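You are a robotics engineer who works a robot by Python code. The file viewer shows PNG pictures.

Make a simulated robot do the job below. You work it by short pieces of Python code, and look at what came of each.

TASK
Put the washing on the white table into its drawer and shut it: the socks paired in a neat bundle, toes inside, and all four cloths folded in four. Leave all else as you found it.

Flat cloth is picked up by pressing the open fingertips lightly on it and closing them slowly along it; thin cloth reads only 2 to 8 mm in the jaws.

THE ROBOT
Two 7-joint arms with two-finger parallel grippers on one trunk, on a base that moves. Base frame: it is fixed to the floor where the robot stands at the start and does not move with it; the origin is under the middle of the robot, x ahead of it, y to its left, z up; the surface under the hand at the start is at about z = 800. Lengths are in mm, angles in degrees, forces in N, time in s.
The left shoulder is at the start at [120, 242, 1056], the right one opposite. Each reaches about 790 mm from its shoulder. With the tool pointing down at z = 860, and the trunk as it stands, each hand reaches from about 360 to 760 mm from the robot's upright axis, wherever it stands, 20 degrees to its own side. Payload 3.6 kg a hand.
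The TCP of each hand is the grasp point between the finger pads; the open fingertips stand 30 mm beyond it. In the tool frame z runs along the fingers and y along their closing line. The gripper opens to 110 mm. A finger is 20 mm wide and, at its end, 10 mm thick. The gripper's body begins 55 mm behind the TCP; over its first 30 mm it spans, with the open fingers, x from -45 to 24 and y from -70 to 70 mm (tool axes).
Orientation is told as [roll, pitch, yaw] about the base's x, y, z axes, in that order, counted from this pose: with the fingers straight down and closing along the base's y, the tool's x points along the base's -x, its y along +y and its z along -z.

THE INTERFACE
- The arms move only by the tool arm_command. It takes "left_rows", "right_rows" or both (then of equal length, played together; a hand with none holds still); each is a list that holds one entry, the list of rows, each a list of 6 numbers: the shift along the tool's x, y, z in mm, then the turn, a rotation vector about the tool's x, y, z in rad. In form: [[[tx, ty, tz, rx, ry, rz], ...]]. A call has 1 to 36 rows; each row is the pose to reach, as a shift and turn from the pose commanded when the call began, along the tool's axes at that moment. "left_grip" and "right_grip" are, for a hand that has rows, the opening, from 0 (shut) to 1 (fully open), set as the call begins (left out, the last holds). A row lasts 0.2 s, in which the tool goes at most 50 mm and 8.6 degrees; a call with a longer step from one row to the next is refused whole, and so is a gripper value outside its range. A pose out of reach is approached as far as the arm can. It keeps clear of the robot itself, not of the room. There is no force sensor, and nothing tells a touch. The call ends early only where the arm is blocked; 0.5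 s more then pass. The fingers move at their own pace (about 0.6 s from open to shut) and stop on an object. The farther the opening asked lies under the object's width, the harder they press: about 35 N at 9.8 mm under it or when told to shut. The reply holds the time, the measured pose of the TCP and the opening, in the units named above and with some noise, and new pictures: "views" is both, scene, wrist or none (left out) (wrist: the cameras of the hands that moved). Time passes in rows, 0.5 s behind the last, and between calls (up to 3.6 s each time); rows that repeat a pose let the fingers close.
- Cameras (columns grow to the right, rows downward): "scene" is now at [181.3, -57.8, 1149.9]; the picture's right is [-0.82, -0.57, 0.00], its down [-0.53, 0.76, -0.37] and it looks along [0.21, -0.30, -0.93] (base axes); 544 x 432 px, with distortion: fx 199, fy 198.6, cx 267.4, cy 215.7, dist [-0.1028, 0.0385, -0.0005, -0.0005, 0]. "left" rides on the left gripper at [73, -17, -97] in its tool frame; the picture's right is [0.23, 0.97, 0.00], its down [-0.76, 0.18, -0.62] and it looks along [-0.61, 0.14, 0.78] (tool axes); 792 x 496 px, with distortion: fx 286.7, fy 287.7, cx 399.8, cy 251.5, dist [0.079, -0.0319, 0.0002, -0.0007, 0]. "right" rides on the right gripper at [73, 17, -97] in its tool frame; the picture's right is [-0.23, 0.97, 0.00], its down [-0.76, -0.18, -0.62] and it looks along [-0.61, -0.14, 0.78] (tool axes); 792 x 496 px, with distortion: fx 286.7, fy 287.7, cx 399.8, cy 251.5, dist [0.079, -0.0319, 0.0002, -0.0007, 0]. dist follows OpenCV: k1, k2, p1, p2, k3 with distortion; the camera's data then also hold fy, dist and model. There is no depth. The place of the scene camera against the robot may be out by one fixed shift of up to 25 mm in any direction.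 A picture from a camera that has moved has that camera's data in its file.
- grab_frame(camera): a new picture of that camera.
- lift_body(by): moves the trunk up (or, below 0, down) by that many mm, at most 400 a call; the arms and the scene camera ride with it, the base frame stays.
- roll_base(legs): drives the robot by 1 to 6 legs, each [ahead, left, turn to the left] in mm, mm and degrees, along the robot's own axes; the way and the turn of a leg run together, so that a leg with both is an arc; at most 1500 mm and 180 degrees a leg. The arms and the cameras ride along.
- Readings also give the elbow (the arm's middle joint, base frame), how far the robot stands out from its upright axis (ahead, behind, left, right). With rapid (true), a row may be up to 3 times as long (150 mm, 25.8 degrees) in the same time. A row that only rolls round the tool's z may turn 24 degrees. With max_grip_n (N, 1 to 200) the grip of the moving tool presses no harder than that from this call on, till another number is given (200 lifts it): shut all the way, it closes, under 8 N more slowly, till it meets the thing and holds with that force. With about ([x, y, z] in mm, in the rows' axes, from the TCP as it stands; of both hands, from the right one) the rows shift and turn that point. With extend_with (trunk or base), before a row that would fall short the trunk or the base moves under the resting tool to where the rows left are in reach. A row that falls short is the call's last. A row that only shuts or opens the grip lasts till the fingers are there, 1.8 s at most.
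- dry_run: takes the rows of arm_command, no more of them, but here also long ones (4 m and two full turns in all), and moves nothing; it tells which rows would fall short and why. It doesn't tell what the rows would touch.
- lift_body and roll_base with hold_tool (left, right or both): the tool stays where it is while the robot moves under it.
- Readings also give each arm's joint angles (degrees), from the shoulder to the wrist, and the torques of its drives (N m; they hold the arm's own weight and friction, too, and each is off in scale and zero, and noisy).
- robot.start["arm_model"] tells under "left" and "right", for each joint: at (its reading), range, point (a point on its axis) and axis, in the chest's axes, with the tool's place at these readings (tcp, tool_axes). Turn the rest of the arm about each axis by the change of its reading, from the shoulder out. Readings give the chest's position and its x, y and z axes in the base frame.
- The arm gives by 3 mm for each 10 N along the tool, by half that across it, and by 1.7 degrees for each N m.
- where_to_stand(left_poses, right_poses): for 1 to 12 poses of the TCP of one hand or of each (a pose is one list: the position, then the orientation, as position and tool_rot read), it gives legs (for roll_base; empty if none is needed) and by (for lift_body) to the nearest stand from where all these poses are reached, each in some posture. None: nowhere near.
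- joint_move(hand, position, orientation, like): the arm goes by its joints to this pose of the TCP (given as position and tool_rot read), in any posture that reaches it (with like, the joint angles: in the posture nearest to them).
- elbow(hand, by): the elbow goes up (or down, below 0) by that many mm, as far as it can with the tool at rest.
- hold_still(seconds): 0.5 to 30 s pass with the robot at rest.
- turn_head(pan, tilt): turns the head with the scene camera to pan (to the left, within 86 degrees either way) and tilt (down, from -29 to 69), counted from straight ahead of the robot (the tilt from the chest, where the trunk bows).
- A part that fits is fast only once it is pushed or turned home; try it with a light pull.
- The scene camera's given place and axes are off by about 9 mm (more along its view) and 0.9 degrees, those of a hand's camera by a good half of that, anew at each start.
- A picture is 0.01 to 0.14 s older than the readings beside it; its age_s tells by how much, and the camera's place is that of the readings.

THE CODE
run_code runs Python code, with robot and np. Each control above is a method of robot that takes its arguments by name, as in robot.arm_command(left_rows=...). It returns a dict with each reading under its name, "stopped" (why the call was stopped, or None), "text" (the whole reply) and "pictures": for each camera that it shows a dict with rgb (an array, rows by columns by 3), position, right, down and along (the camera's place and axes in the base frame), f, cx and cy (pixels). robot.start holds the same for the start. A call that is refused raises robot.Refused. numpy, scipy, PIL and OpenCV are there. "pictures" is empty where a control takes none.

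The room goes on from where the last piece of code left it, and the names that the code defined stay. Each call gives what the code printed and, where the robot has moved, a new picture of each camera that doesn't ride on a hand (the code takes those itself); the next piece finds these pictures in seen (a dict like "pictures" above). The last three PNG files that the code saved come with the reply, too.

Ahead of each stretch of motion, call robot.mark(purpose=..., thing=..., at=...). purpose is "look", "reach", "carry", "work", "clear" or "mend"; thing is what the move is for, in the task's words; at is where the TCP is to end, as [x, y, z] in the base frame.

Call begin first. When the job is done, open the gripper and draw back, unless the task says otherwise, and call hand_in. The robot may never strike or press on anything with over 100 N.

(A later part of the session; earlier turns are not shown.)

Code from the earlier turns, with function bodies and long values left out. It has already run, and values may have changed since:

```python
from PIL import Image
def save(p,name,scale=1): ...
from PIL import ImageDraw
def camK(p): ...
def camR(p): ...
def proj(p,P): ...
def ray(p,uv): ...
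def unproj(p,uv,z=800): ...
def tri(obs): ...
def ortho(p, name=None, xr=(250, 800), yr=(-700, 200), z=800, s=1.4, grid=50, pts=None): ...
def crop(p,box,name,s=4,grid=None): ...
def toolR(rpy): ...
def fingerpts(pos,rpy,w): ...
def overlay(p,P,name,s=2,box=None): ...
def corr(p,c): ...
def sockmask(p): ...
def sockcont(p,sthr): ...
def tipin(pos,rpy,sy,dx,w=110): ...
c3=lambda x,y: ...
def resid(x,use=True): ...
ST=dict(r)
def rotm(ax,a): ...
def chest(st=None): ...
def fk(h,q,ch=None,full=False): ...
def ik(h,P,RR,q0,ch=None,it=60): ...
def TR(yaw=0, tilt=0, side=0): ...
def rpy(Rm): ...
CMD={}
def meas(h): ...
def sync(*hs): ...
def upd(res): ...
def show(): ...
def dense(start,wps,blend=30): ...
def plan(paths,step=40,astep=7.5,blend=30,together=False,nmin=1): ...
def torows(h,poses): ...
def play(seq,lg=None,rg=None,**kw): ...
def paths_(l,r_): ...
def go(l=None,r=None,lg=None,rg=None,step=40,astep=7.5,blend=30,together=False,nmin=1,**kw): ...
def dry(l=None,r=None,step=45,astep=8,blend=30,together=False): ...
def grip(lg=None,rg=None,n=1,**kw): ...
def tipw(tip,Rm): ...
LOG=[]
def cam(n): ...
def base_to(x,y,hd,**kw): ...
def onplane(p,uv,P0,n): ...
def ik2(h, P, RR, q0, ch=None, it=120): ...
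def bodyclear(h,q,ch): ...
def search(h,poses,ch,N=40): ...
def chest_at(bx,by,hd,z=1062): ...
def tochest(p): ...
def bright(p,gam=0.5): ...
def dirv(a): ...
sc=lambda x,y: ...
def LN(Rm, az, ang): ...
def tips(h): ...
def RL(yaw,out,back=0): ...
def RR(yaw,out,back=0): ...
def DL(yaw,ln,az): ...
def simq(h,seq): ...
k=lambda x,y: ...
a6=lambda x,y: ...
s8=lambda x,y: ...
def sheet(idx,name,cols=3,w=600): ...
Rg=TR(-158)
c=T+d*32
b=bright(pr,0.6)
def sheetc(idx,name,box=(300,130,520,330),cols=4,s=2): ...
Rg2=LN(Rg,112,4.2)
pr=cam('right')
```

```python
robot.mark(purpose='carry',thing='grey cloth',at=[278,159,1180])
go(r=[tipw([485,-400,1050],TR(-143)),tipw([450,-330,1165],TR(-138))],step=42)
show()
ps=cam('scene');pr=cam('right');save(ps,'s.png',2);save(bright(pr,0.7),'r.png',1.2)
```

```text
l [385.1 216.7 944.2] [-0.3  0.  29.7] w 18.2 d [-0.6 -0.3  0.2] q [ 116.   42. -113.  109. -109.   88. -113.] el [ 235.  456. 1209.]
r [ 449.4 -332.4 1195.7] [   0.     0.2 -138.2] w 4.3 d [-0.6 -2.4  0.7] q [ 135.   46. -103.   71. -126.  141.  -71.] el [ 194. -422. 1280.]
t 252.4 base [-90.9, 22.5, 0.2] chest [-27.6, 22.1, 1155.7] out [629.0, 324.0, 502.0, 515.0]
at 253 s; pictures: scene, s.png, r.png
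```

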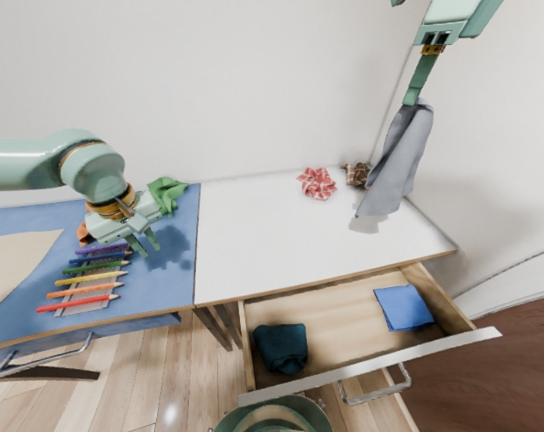

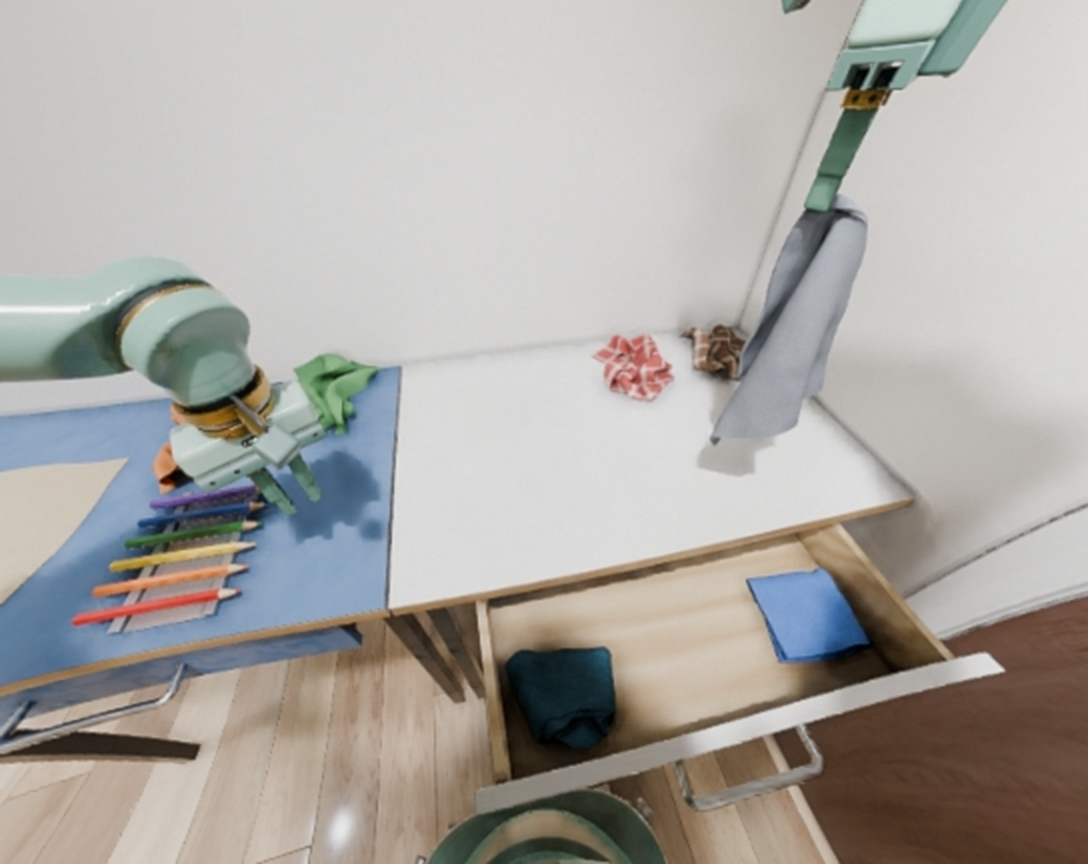

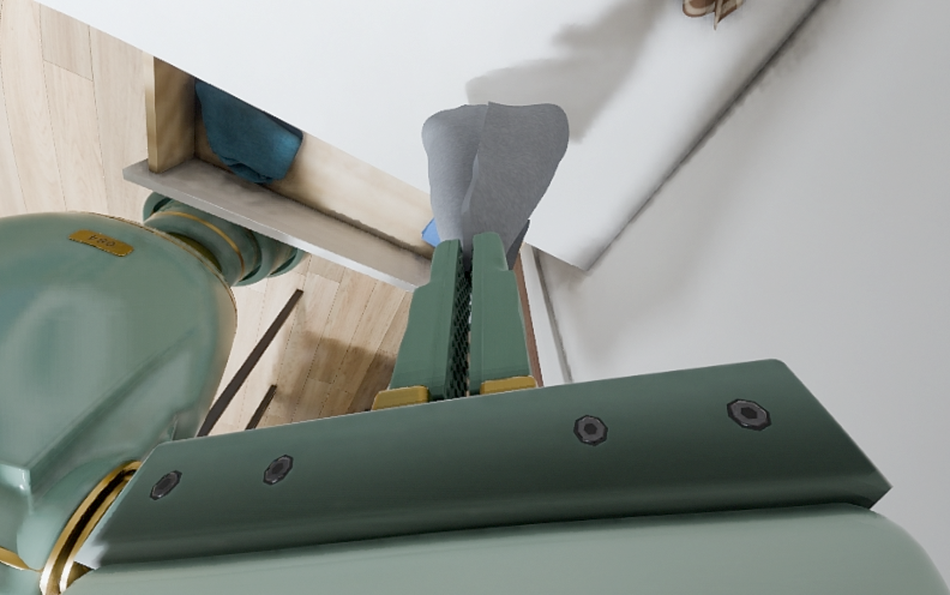

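```python
crop(bright(ps,0.9),(330,80,460,240),'s.png',6,10);crop(bright(pr,0.9),(320,60,500,260),'r.png',5,10)
pl=cam('left');save(pl,'l.png',1.2)
print(np.round(pr['position']),np.round(ps['position']))
```

```text
[ 516. -299. 1287.] [  98.   -1. 1267.]
at 256 s; pictures: s.png, r.png, l.png
```

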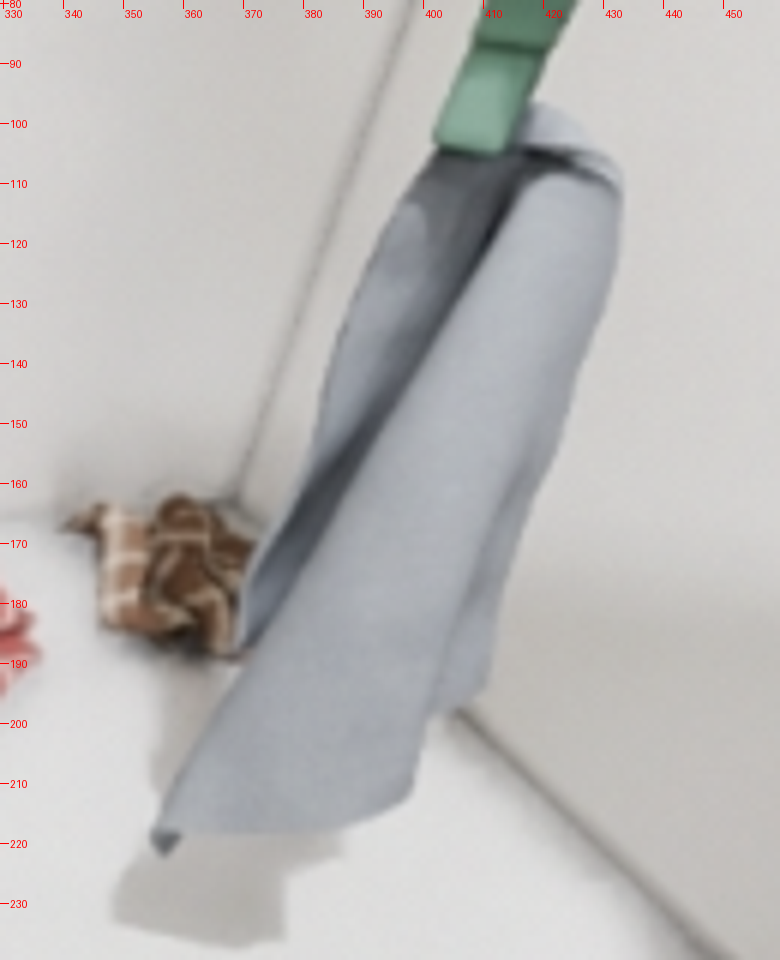

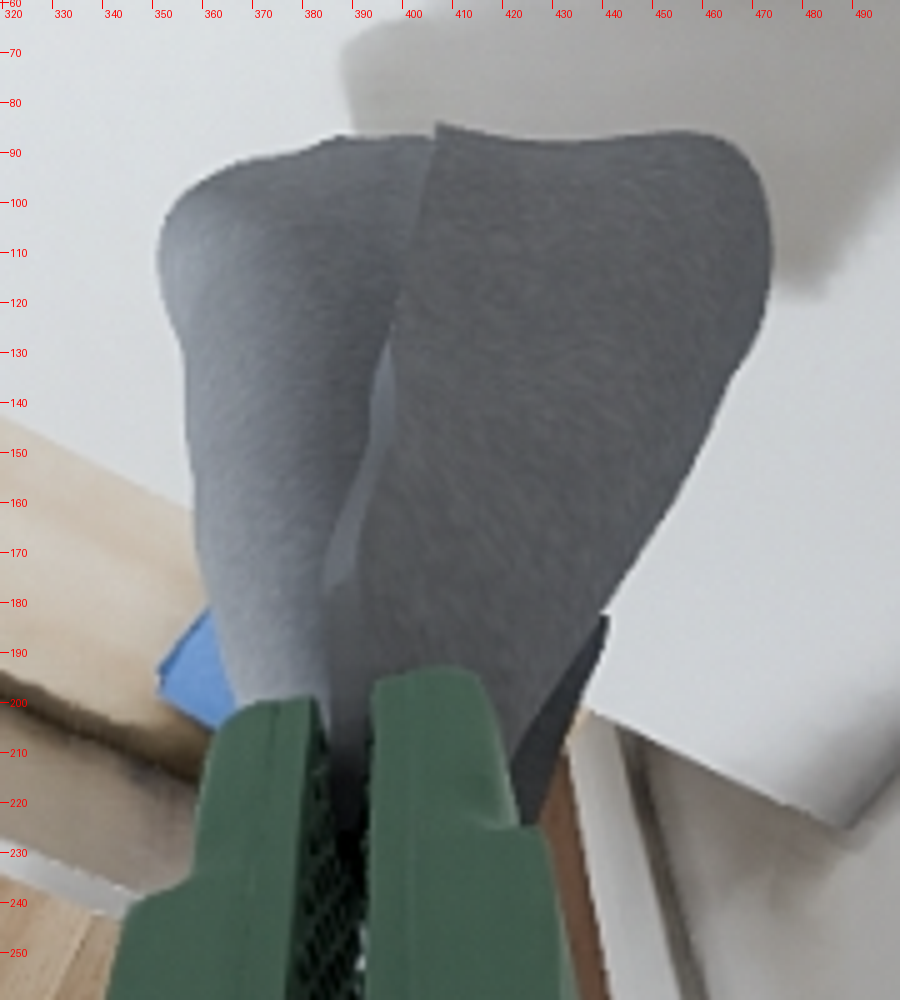

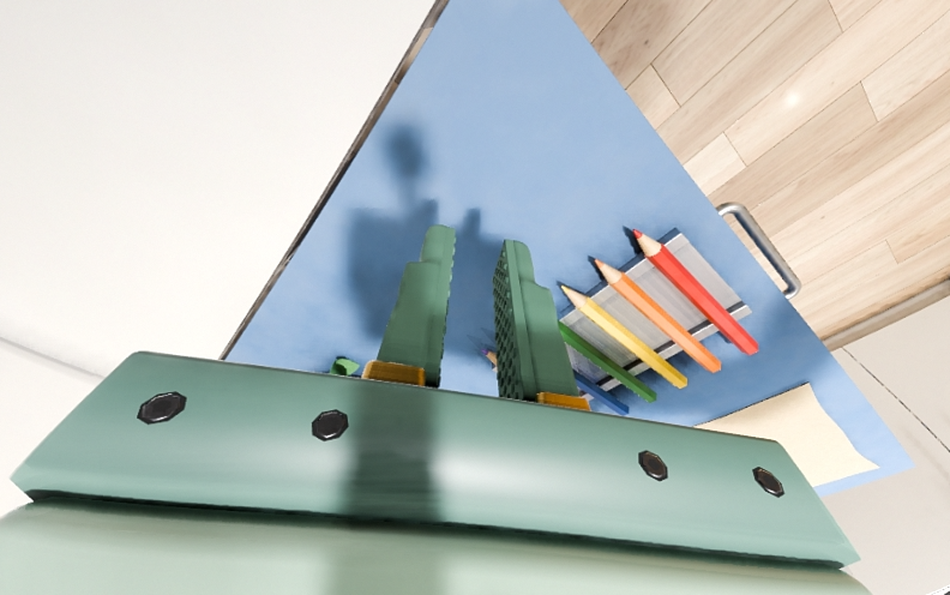

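```python
for a,b_ in [((407,85),(370,188)),((386,88),(356,221)),((440,183),(403,198)),((440,183),(410,193)),((352,108),(398,210)),((473,110),(403,198)),((407,85),(356,221))]:
    X,e=tri([(pr,a),(ps,b_)]);print(a,b_,np.round(X),np.round(e,1),'len',round(np.linalg.norm(X-tips('right'))))
```

```text
(407, 85) (370, 188) [ 470. -336.  946.] [6.3 6.3] len 220
(386, 88) (356, 221) [ 444. -319.  846.] [1.6 1.6] len 319
(440, 183) (403, 198) [ 409. -412.  951.] [7.7 7.7] len 233
(440, 183) (410, 193) [ 409. -414.  966.] [0.3 0.3] len 220
(352, 108) (398, 210) [ 396. -320.  952.] [44. 44.] len 220
(473, 110) (403, 198) [ 468. -438.  901.] [24.9 24.9] len 286
(407, 85) (356, 221) [ 461. -340.  823.] [2.9 2.9] len 342
at 256 s; pictures: none, as the robot has not moved
```

```python
sync()
Pr=np.array([420,-90,1165.])
Bexp=Pr+92*dirv(112)+[0,0,-199]
print(Bexp)
az=122
RLg=DL(az,88,az)
pre=Bexp+dirv(az)*90
t=dry(r=[tipw([440,-210,1168],TR(-204)),tipw(Pr,TR(-270))],l=[tipw([360,150,950],DL(75,45,110)),tipw(pre,RLg)])
t=dry(r=[tipw([440,-210,1168],TR(-204)),tipw(Pr,TR(-270)),tipw(Pr,TR(-270)),tipw([335,-125,1050],RR(-270,15)),tipw([520,-125,892],RR(-270,15)),tipw([360,-125,814],DL(-227,20,-135))],
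      l=[tipw([360,150,950],DL(75,45,110)),tipw(pre,RLg),tipw(Bexp-dirv(az)*22,RLg),tipw([335,85,1050],RL(90,27)),tipw([520,85,892],RL(90,22)),tipw([360,85,814],DL(47,28,135))],together=True)
print([ (j['range']) for j in robot.start['arm_model']['right']['joints']] if 'joints' in robot.start['arm_model']['right'] else robot.start['arm_model']['right'].keys())
```

```text
[385.5  -4.7 966. ]
18 rows: every row is in reach
40 rows: every row is in reach
dict_keys(['at', 'range', 'point', 'axis', 'slides', 'tcp', 'tool_axes'])
at 258 s; pictures: scene
```

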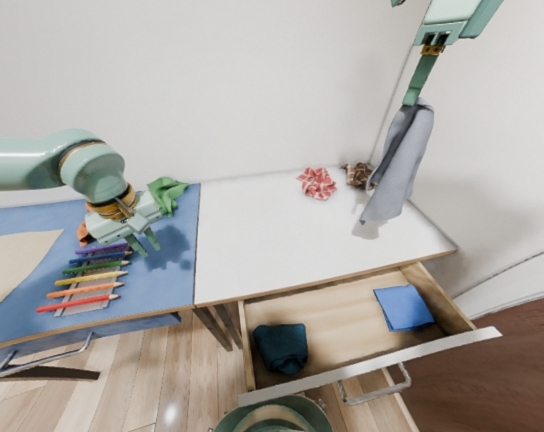

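```python
ps=cam('scene');pr=cam('right')
crop(bright(ps,0.9),(330,80,460,240),'s.png',6,10);crop(bright(pr,0.9),(320,60,500,260),'r.png',5,10)
seq=plan(paths_([tipw([360,150,950],DL(75,45,110)),tipw(pre,RLg),tipw(Bexp-dirv(az)*22,RLg),tipw([335,85,1050],RL(90,27))],None))
for (q,e,el),(P,Rm) in zip(simq('left',seq['left']),seq['left']): print(np.round(P),np.round(q),np.round(e,1),np.round(el))
print(robot.start['arm_model']['left']['range'])
```

```text
[383. 213. 946.] [ 113.   44. -110.  109. -109.   88. -111.] 0.0 [ 228.  462. 1198.]
[379. 208. 949.] [ 110.   47. -106.  111. -107.   85. -106.] 0.0 [ 220.  475. 1186.]
[375. 202. 952.] [ 107.   50. -102.  112. -106.   82. -101.] 0.0 [ 210.  486. 1174.]
[371. 197. 956.] [ 104.   53.  -99.  114. -104.   78.  -95.] 0.0 [ 199.  497. 1164.]
[368. 191. 959.] [ 101.   56.  -95.  117. -103.   73.  -89.] 0.0 [ 189.  506. 1154.]
[364. 186. 962.] [  98.   58.  -93.  119. -101.   68.  -83.] 0.0 [ 177.  515. 1144.]
[360. 180. 964.] [  95.   61.  -90.  121. -101.   62.  -76.] 0.0 [ 166.  523. 1136.]
[357. 174. 966.] [  92.   63.  -89.  124. -101.   56.  -68.] 0.0 [ 155.  529. 1128.]
[353. 168. 968.] [  88.   65.  -87.  127. -102.   49.  -60.] 0.0 [ 145.  534. 1121.]
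[349. 159. 969.] [  85.   66.  -85.  128. -101.   41.  -55.] 0.0 [ 137.  538. 1113.]
[345. 151. 970.] [  80.   67.  -84.  129. -100.   34.  -49.] 0.0 [ 131.  540. 1104.]
[341. 142. 970.] [  76.   67.  -83.  130. -102.   26.  -41.] 0.0 [ 125.  541. 1095.]
[337. 132. 969.] [  71.   67.  -82.  131. -107.   18.  -30.] 0.0 [ 121.  540. 1084.]
[333. 123. 969.] [  61.   66.  -75.  132. -120.   13.  -15.] 0.0 [ 113.  537. 1061.]
[330. 114. 968.] [  46.   62.  -62.  133. -130.   13.   -6.] 0.0 [  98.  528. 1023.]
[329. 105. 968.] [  32.   56.  -50.  133. -135.   13.   -5.] 0.0 [ 77. 511. 980.]
[329.  93. 967.] [  22.   48.  -42.  132. -136.   15.   -8.] 0.0 [ 56. 484. 939.]
[346.  58. 967.] [  23.   37.  -40.  128. -138.   24.  -14.] 0.0 [ 70. 438. 904.]
[367.  24. 967.] [  26.   28.  -40.  123. -141.   30.  -19.] 0.0 [ 87. 393. 884.]
[375.  13. 977.] [  30.   25.  -40.  122. -142.   39.  -21.] 0.0 [108. 382. 887.]
[373.  19. 986.] [  36.   28.  -41.  124. -142.   49.  -21.] 0.0 [132. 396. 907.]
[368.  29. 998.] [  44.   32.  -43.  126. -139.   57.  -21.] 0.0 [157. 415. 935.]
[ 363.   40. 1010.] [  52.   36.  -46.  127. -134.   64.  -22.] 0.0 [180. 431. 967.]
[ 358.   50. 1022.] [  60.   38.  -49.  126. -129.   70.  -24.] 0.0 [ 199.  441. 1000.]
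[ 353.   61. 1034.] [  68.   40.  -52.  125. -124.   77.  -27.] 0.0 [ 215.  447. 1033.]
[ 348.   71. 1046.] [  76.   40.  -56.  123. -119.   84.  -31.] 0.0 [ 227.  448. 1063.]
[ 343.   82. 1058.] [  83.   40.  -59.  121. -115.   91.  -35.] 0.0 [ 238.  447. 1093.]
[ 338.   92. 1070.] [  90.   39.  -63.  118. -112.   98.  -40.] 0.0 [ 245.  443. 1122.]
[ 335.   99. 1077.] [  95.   39.  -65.  116. -110.  102.  -43.] 0.0 [ 249.  440. 1140.]
[[-66.0, 170.0], [-23.0, 147.0], [-147.0, 147.0], [2.0, 144.0], [-164.0, 164.0], [-164.0, 164.0], [-172.0, 172.0]]
at 258 s; pictures: s.png, r.png
```

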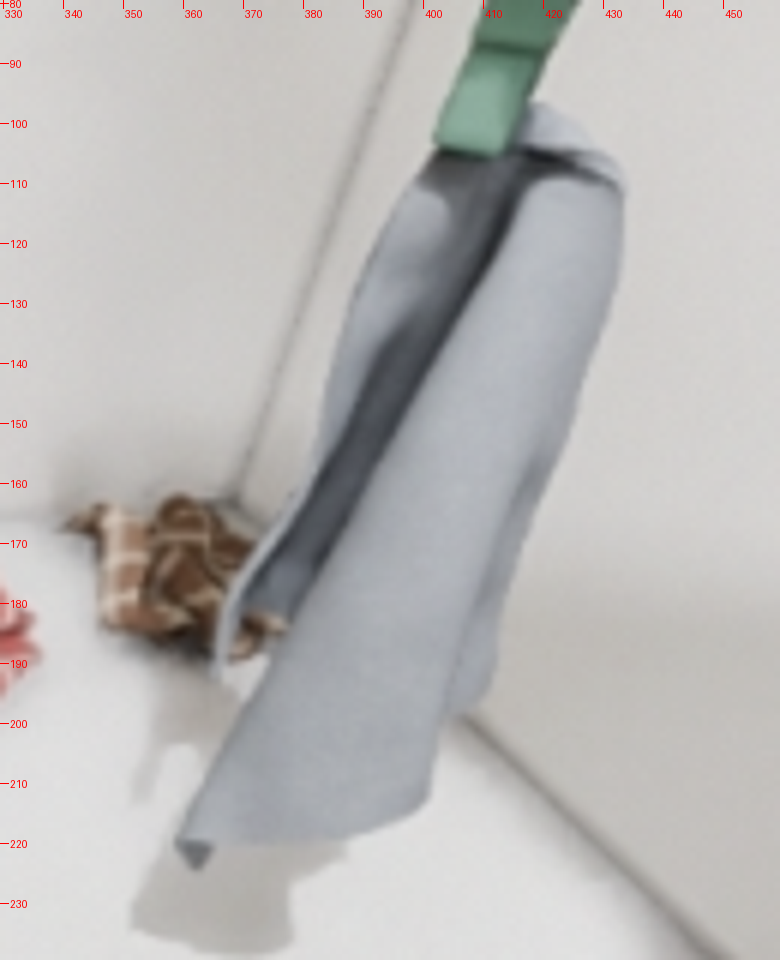

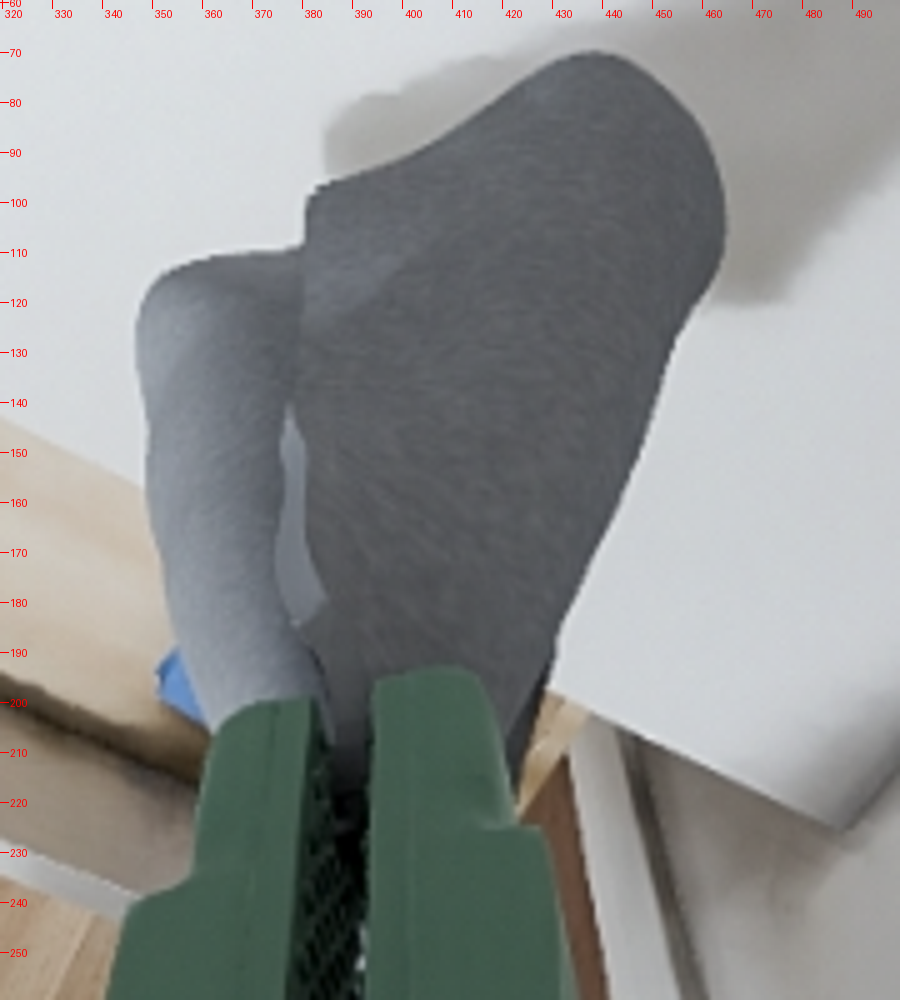

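```python
ps=cam('scene');pr=cam('right')
crop(bright(ps,0.9),(330,80,460,240),'s.png',4,10);crop(bright(pr,0.9),(320,60,500,260),'r.png',3,10)
print(ps['t'],pr['t'])
```

```text
252.4 252.4
at 258 s; pictures: s.png, r.png
```

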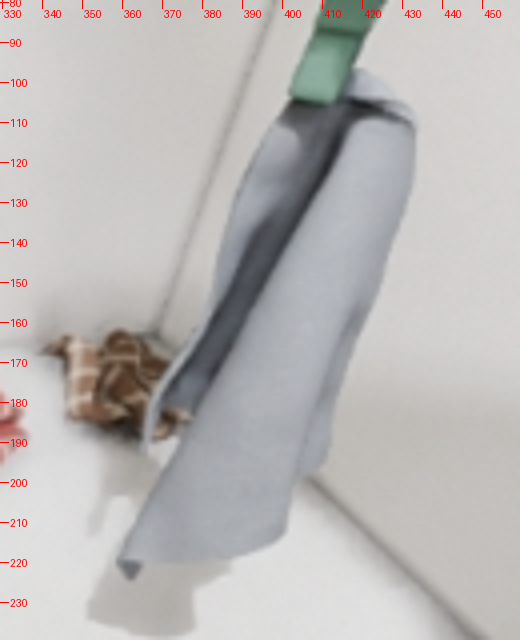

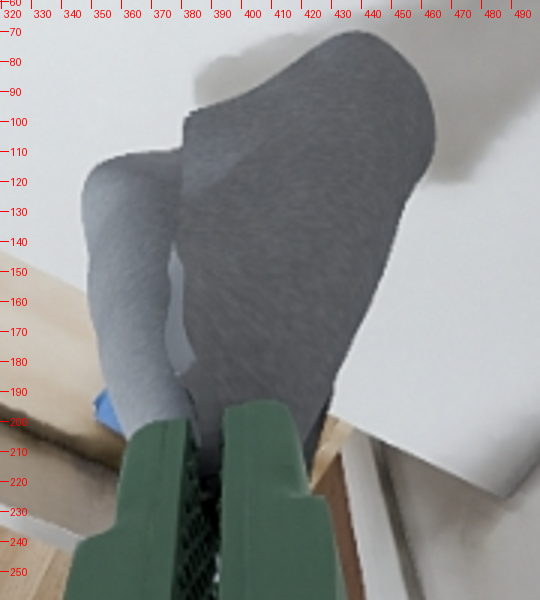

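```python
az=120;RLg=DL(az,68,az)
pre=Bexp-RLg[:,2]*95
print(pre)
robot.mark(purpose='carry',thing='grey cloth',at=[420,-90,1195])
t=dry(r=[tipw([440,-210,1168],TR(-204)),tipw(Pr,TR(-270))],l=[tipw([362,155,965],DL(75,35,110)),tipw(pre,RLg)])
if 'every row' in t:
    go(r=[tipw([440,-210,1168],TR(-204)),tipw(Pr,TR(-270))],l=[tipw([362,155,965],DL(75,35,110)),tipw(pre,RLg)],lg=40)
    show()
```

```text
[ 341.5   71.6 1001.6]
18 rows: every row is in reach
l [ 327.4   94.3 1014.9] [  0.1  67.9 120.4] w 40.1 d [-0.2 -1.4  2.1] q [  73.   60.  -76.  141. -149.   36.   27.] el [ 150.  526. 1076.]
r [ 419.1  -88.3 1195.3] [ 0.   0.  90.1] w 4.3 d [-0.9  1.7  0.3] q [ 123.   22.  -80.   79. -129.  145.   94.] el [ 269. -309. 1270.]
t 262.1 base [-90.9, 22.5, 0.2] chest [-26.3, 21.5, 1154.5] out [565.0, 324.0, 565.0, 405.0]
at 262 s; pictures: scene
```

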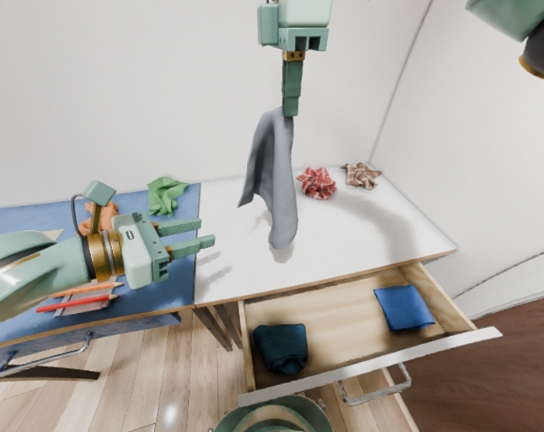

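```python
ps=cam('scene');pr=cam('right');pl=cam('left')
save(ps,'s.png',2);save(bright(pl,0.8),'l.png',1.5);save(bright(pr,0.8),'r.png',1.2)
```

```text
at 264 s; pictures: s.png, l.png, r.png
```

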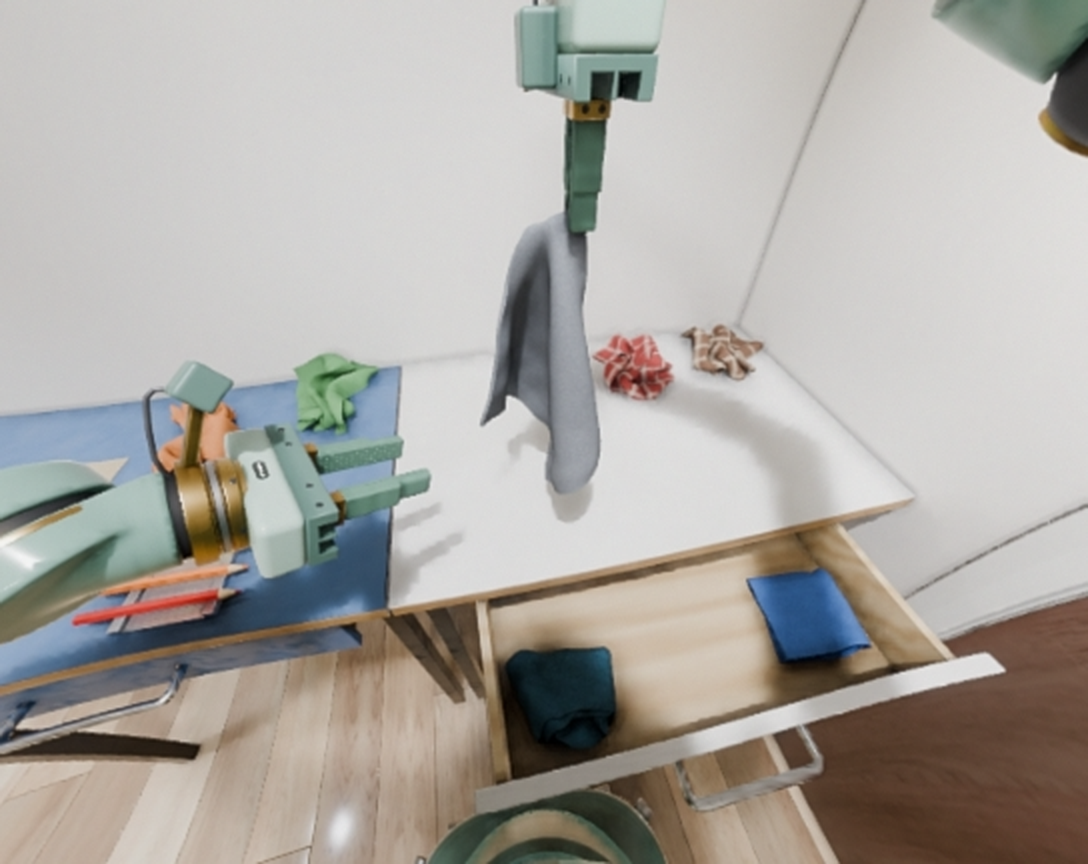

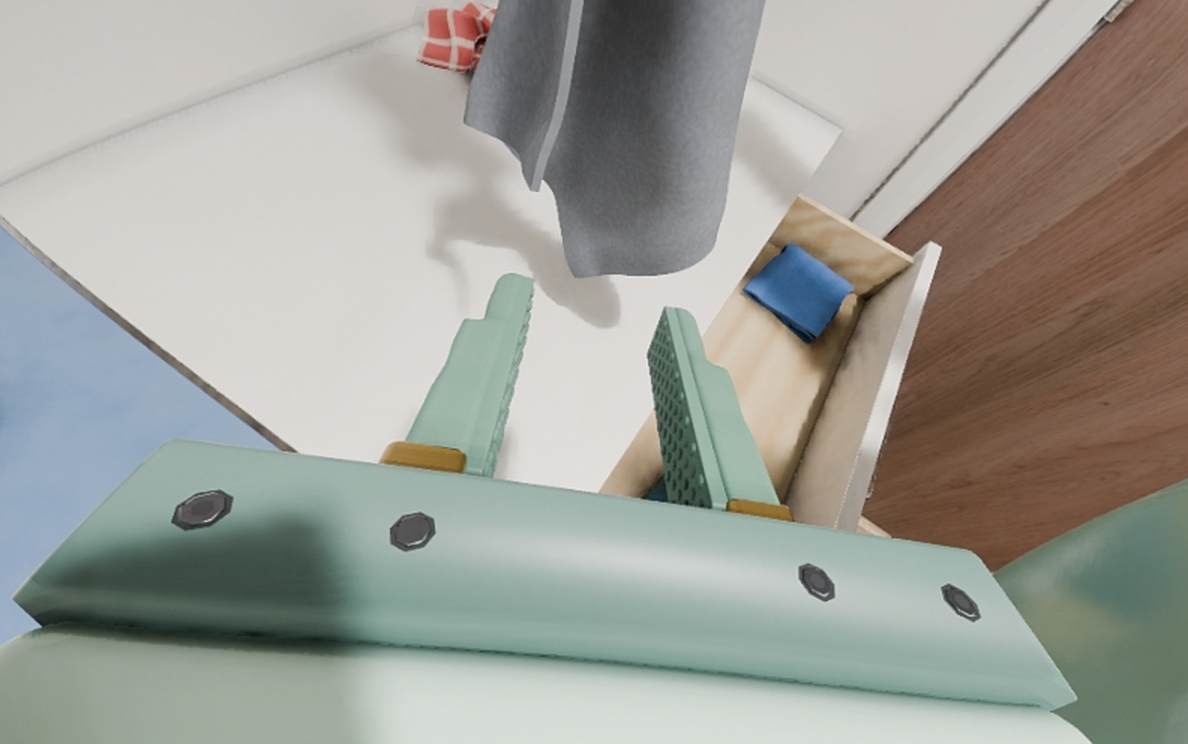

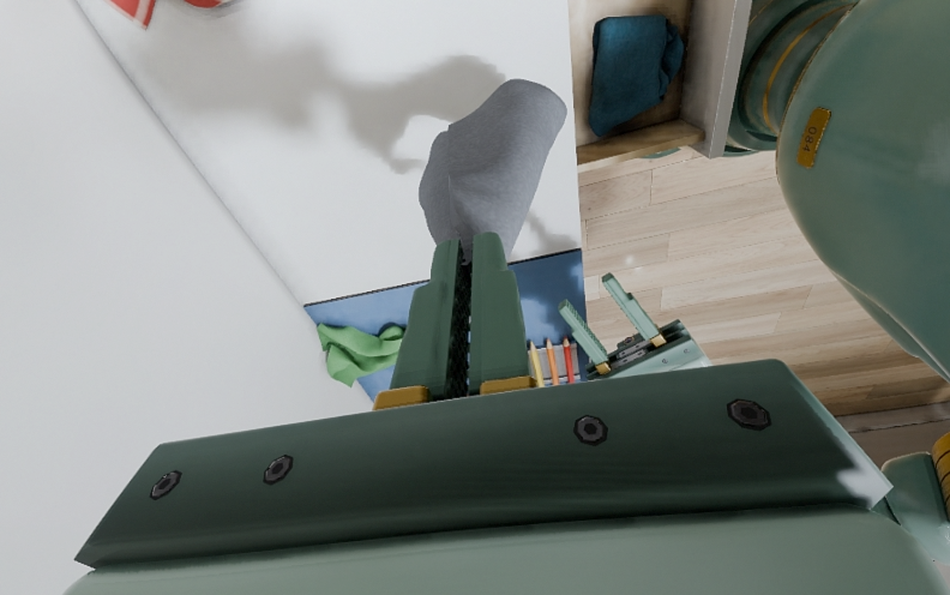

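```python
crop(pl,(290,0,450,190),'l.png',5,10);crop(ps,(225,95,315,255),'s.png',6,10)
X,e=tri([(pl,(357,126)),(ps,(240.5,212.5))]);print(X.round(1),e,np.linalg.norm(X-tips('right')))
X2,e=tri([(pl,(310,82)),(ps,(254,198))]);print(X2.round(1),e)
for uv in [(246,195),(247,185),(249,170)]:
    best=min([(max(tri([(pl,q),(ps,uv)])[1]),q) for q in [(np.interp(v,[0,40,70,100,126],[385,379,372,363,357]),v) for v in range(0,127,2)]])
    print(uv,best,tri([(pl,best[1]),(ps,uv)])[0].round(1))
```

```text
[412.7   7.2 971.1] [3.2594355026990396, 3.259435502698996] 216.97407070415937
[489.7 -29.4 944.5] [4.655419273146033, 4.655419273145977]
(246, 195) (0.08494725897427256, (np.float64(373.8666666666667), 62)) [ 417.1   -8.2 1009.7]
(247, 185) (0.022311474293611883, (np.float64(383.2), 12)) [ 417.8  -12.3 1033.7]
(249, 170) (12.124072956492151, (np.float64(385.0), 0)) [ 427.9  -19.  1046.5]
at 264 s; pictures: l.png, s.png
```

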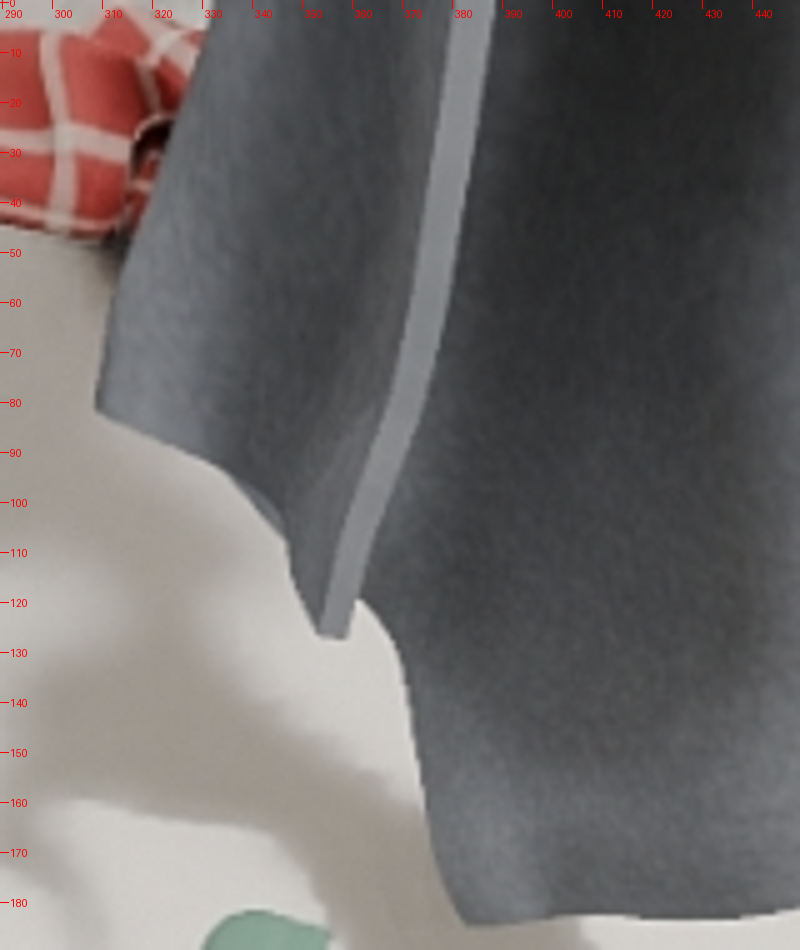

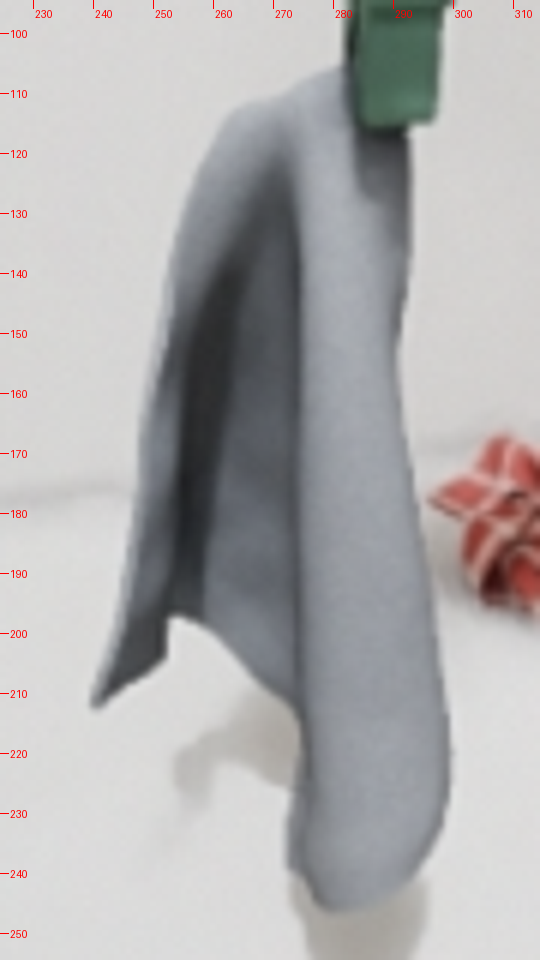

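```python
print(tri([(pl,(347,108)),(ps,(252,204))]))
B=np.array([413,7,971.])
az=118;RLg=DL(az,68,az)
tgt=B+RLg[:,2]*21+RLg[:,0]*13
print(tgt, RLg[:,0])
robot.mark(purpose='reach',thing='grey cloth',at=[float(v) for v in tgt-30*RLg[:,2]])
go(l=[tipw(tgt-RLg[:,2]*55,RLg),tipw(tgt,RLg)],step=30,blend=20)
show()
pl=cam('left');ps=cam('scene');crop(pl,(290,60,500,300),'l.png',4,10);crop(ps,(195,150,315,255),'s.png',7,10)
```

```text
(array([445.3, -20.2, 957.5]), [0.6390618106795418, 0.6390618106792574])
[424.4 -14.5 975.2] [ 0.2 -0.3  0.9]
l [413.1   7.9 986.3] [  0.6  67.6 118.7] w 40.1 d [ 1.7 -2.2 -0.1] q [  77.   38.  -80.  117. -145.   34.   21.] el [ 233.  435. 1048.]
r [ 419.2  -88.4 1195.5] [-0.1  0.  90.2] w 4.3 d [-0.8  1.6  0.5] q [ 123.   22.  -81.   79. -129.  145.   94.] el [ 269. -309. 1270.]
t 265.2 base [-90.9, 22.5, 0.2] chest [-26.0, 21.5, 1154.0] out [565.0, 324.0, 478.0, 405.0]
at 265 s; pictures: scene, l.png, s.png
```

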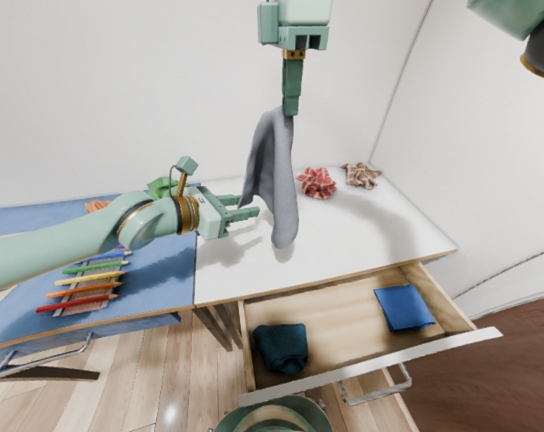

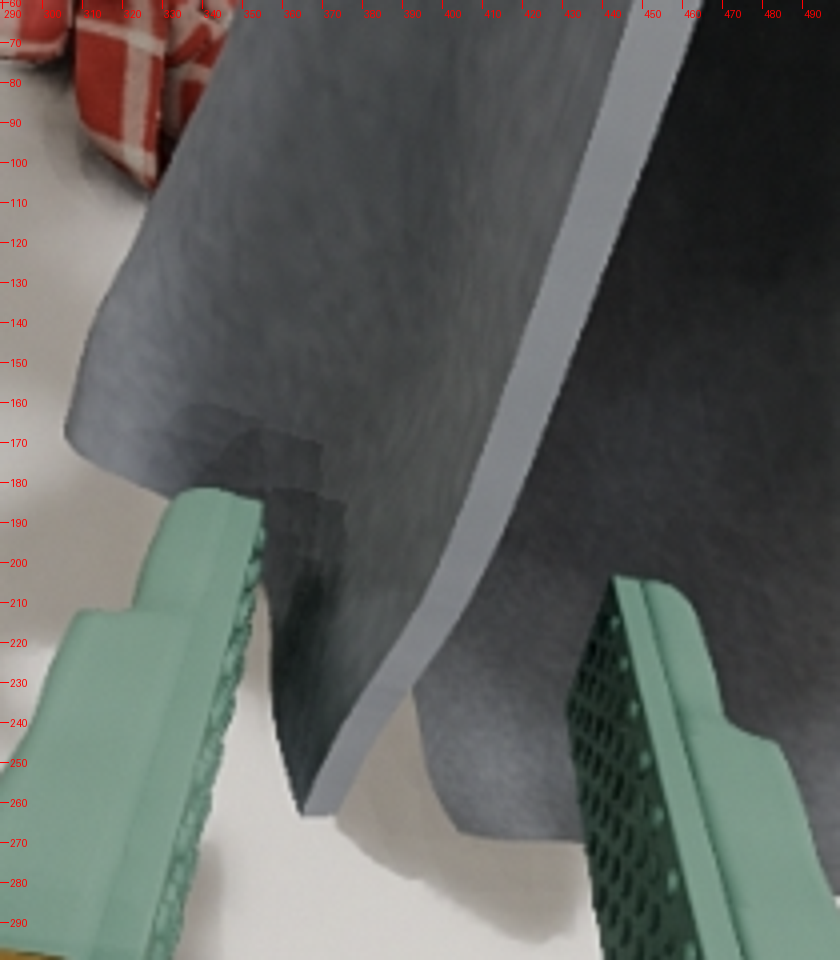

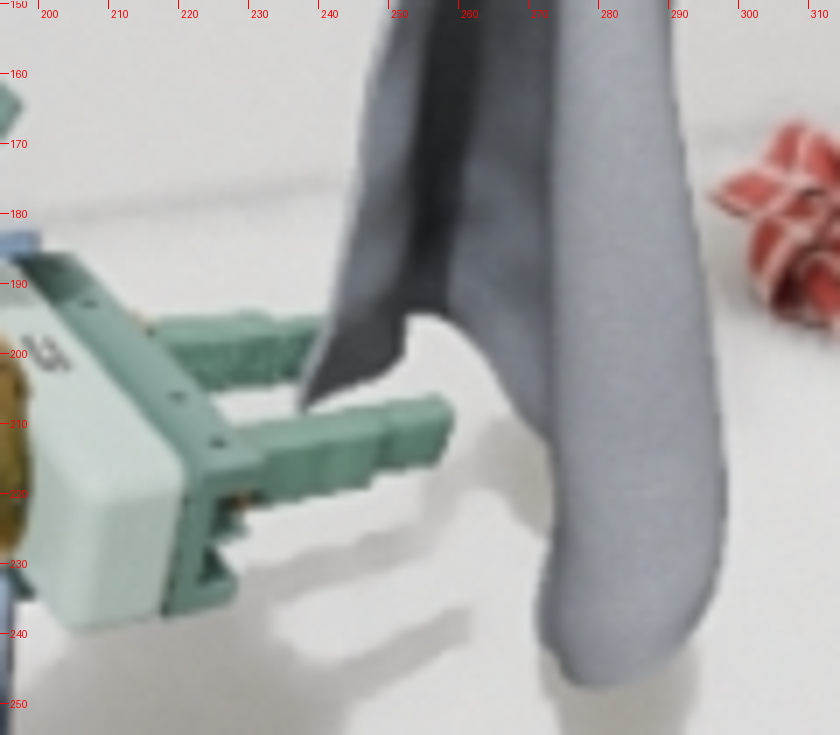

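```python
def intool(h,X):
    from scipy.spatial.transform import Rotation as R_
    P=np.array(ST[h+'_position']);Rm=CMD[h][1]
    return Rm.T@(np.array(X)-P)
pl=cam('left');ps=cam('scene');crop(pl,(290,60,500,300),'l.png',4,10);crop(ps,(195,150,315,255),'s.png',7,10)
X,e=tri([(pl,(368,262)),(ps,(237.5,208))]);print(X.round(1),e,intool('left',X).round(1))
print(proj(ps,np.array([np.array(ST['left_position'])+RLg@np.array([10,20,30.])])))
```

```text
[422.2  11.7 973.6] [1.7829278362125698, 1.7829278362125744] [-11.4  -9.8   5.6]
[[257.3 205.1]]
at 267 s; pictures: l.png, s.png
```

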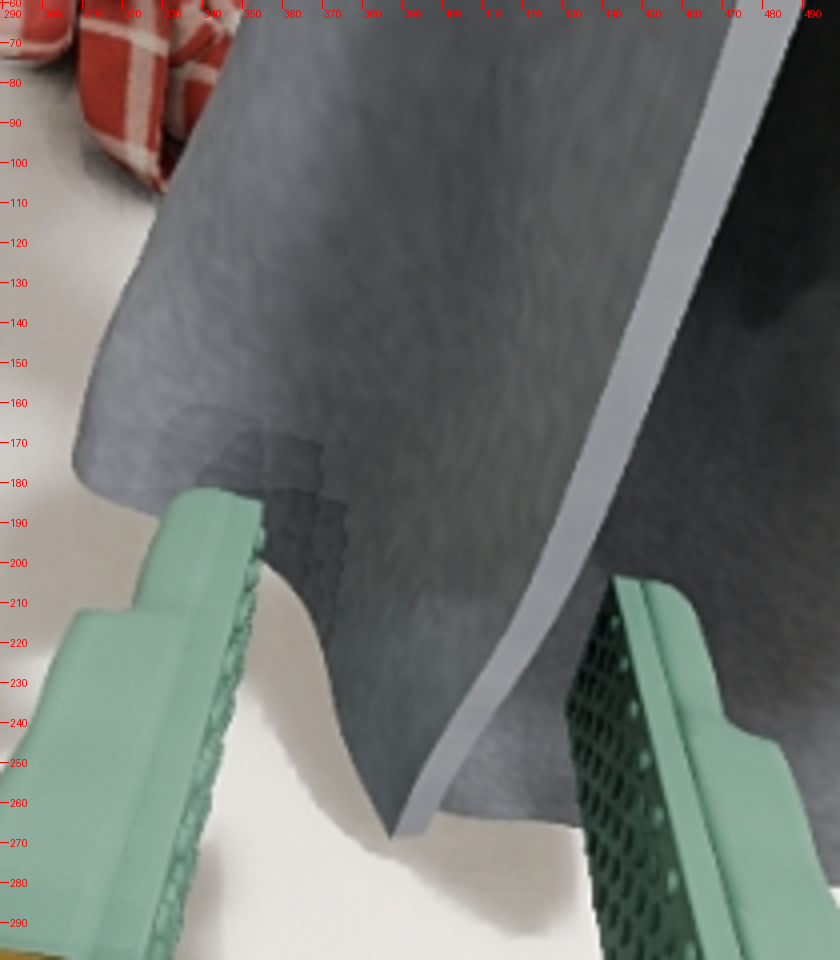

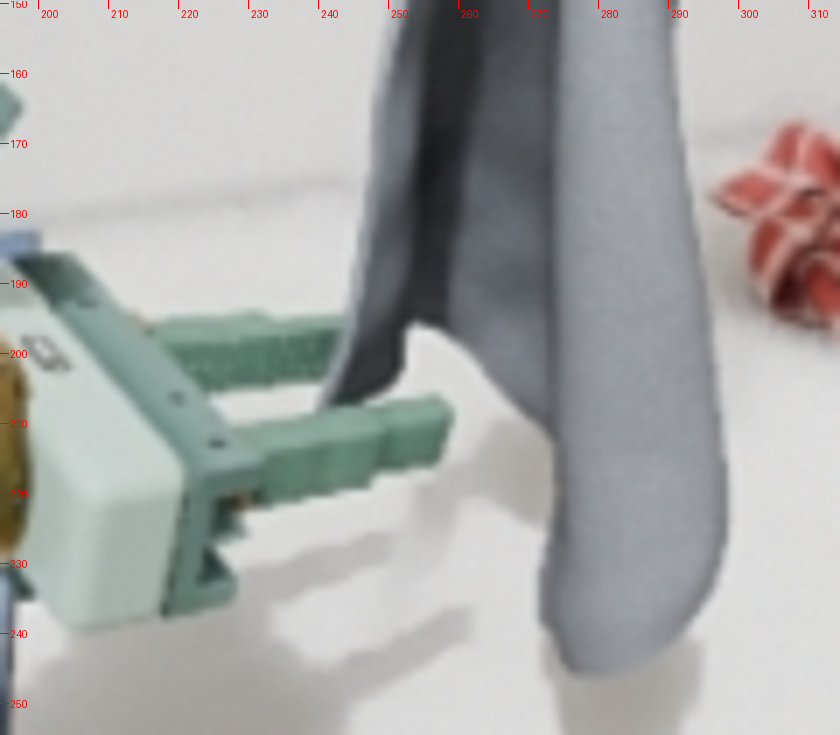

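```python
Pl=np.array(ST['left_position'])
print(intool('left',onplane(pl,(391,268),Pl,RLg[:,1])[0]).round(1))
grip(lg=0,max_grip_n=25);show()
pl=cam('left');crop(pl,(290,60,500,300),'l.png',3,10)
```

```text
[-7.2 -0.   2.2]
l [413.    8.  985.8] [  0.1  68.  118.3] w 3.1 d [ 1.6 -2.1 -0.6] q [  76.   38.  -80.  117. -145.   34.   21.] el [ 234.  436. 1050.]
r [ 419.2  -88.5 1195.4] [-0.1  0.  90.2] w 4.3 d [-0.8  1.5  0.4] q [ 123.   22.  -80.   79. -129.  145.   94.] el [ 269. -309. 1270.]
t 268.4 base [-90.9, 22.5, 0.2] chest [-26.1, 21.4, 1154.0] out [565.0, 324.0, 478.0, 405.0]
at 268 s; pictures: scene, l.png
```

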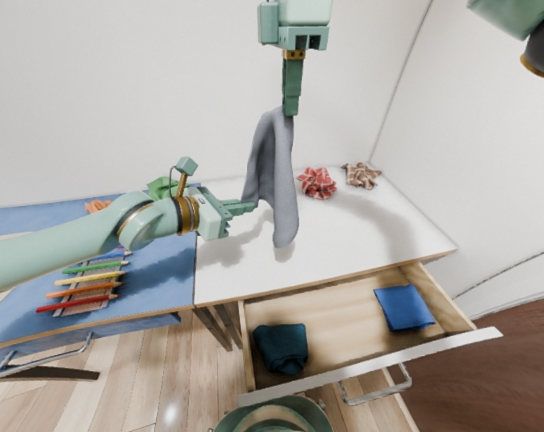

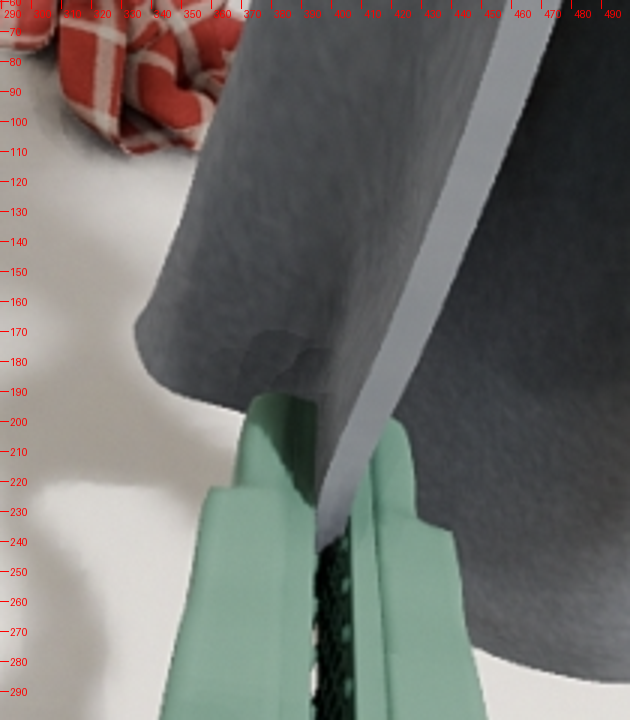

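```python
robot.mark(purpose='work',thing='grey cloth',at=[335,90,1068])
Lw=[tipw([395,40,1050],DL(104,38,104)),tipw([335,88,1042],RL(90,10))]
Rw=[tipw([392,-112,1150],RR(-270,2)),tipw([335,-122,1046],RR(-270,6))]
t=dry(l=Lw,r=Rw,together=True)
if 'every row' in t:
    go(l=Lw,r=Rw,together=True,step=35);show()
```

```text
9 rows: every row is in reach
l [ 335.9   92.  1073.8] [ 0.3  9.9 90.2] w 3.4 d [ 0.9 -1.2  2.3] q [ 126.   31. -100.  111.  -93.   91.  -40.] el [ 245.  399. 1270.]
r [ 336.3 -123.1 1075.2] [-0.1 -6.  90. ] w 4.3 d [ 1.3  2.  -0.6] q [  98.   40.  -65.  116. -129.  134.  119.] el [ 252. -396. 1155.]
t 271.1 base [-90.9, 22.5, 0.2] chest [-26.5, 21.6, 1155.0] out [487.0, 324.0, 439.0, 494.0]
at 271 s; pictures: scene
```

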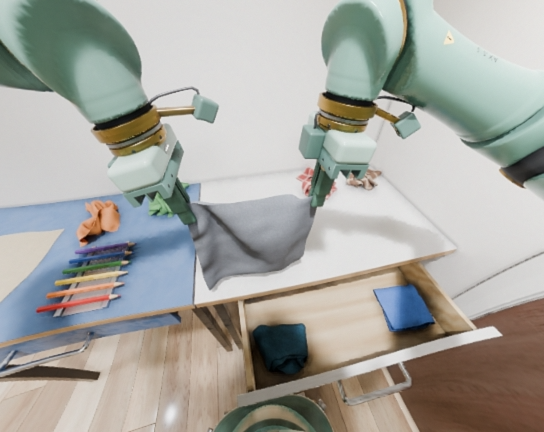

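```python
ps=cam('scene');pr=cam('right');pl=cam('left')
save(ps,'s.png',2);save(bright(pl,0.8),'l.png',1.2);save(bright(pr,0.8),'r.png',1.2)
```

```text
at 273 s; pictures: s.png, l.png, r.png
```

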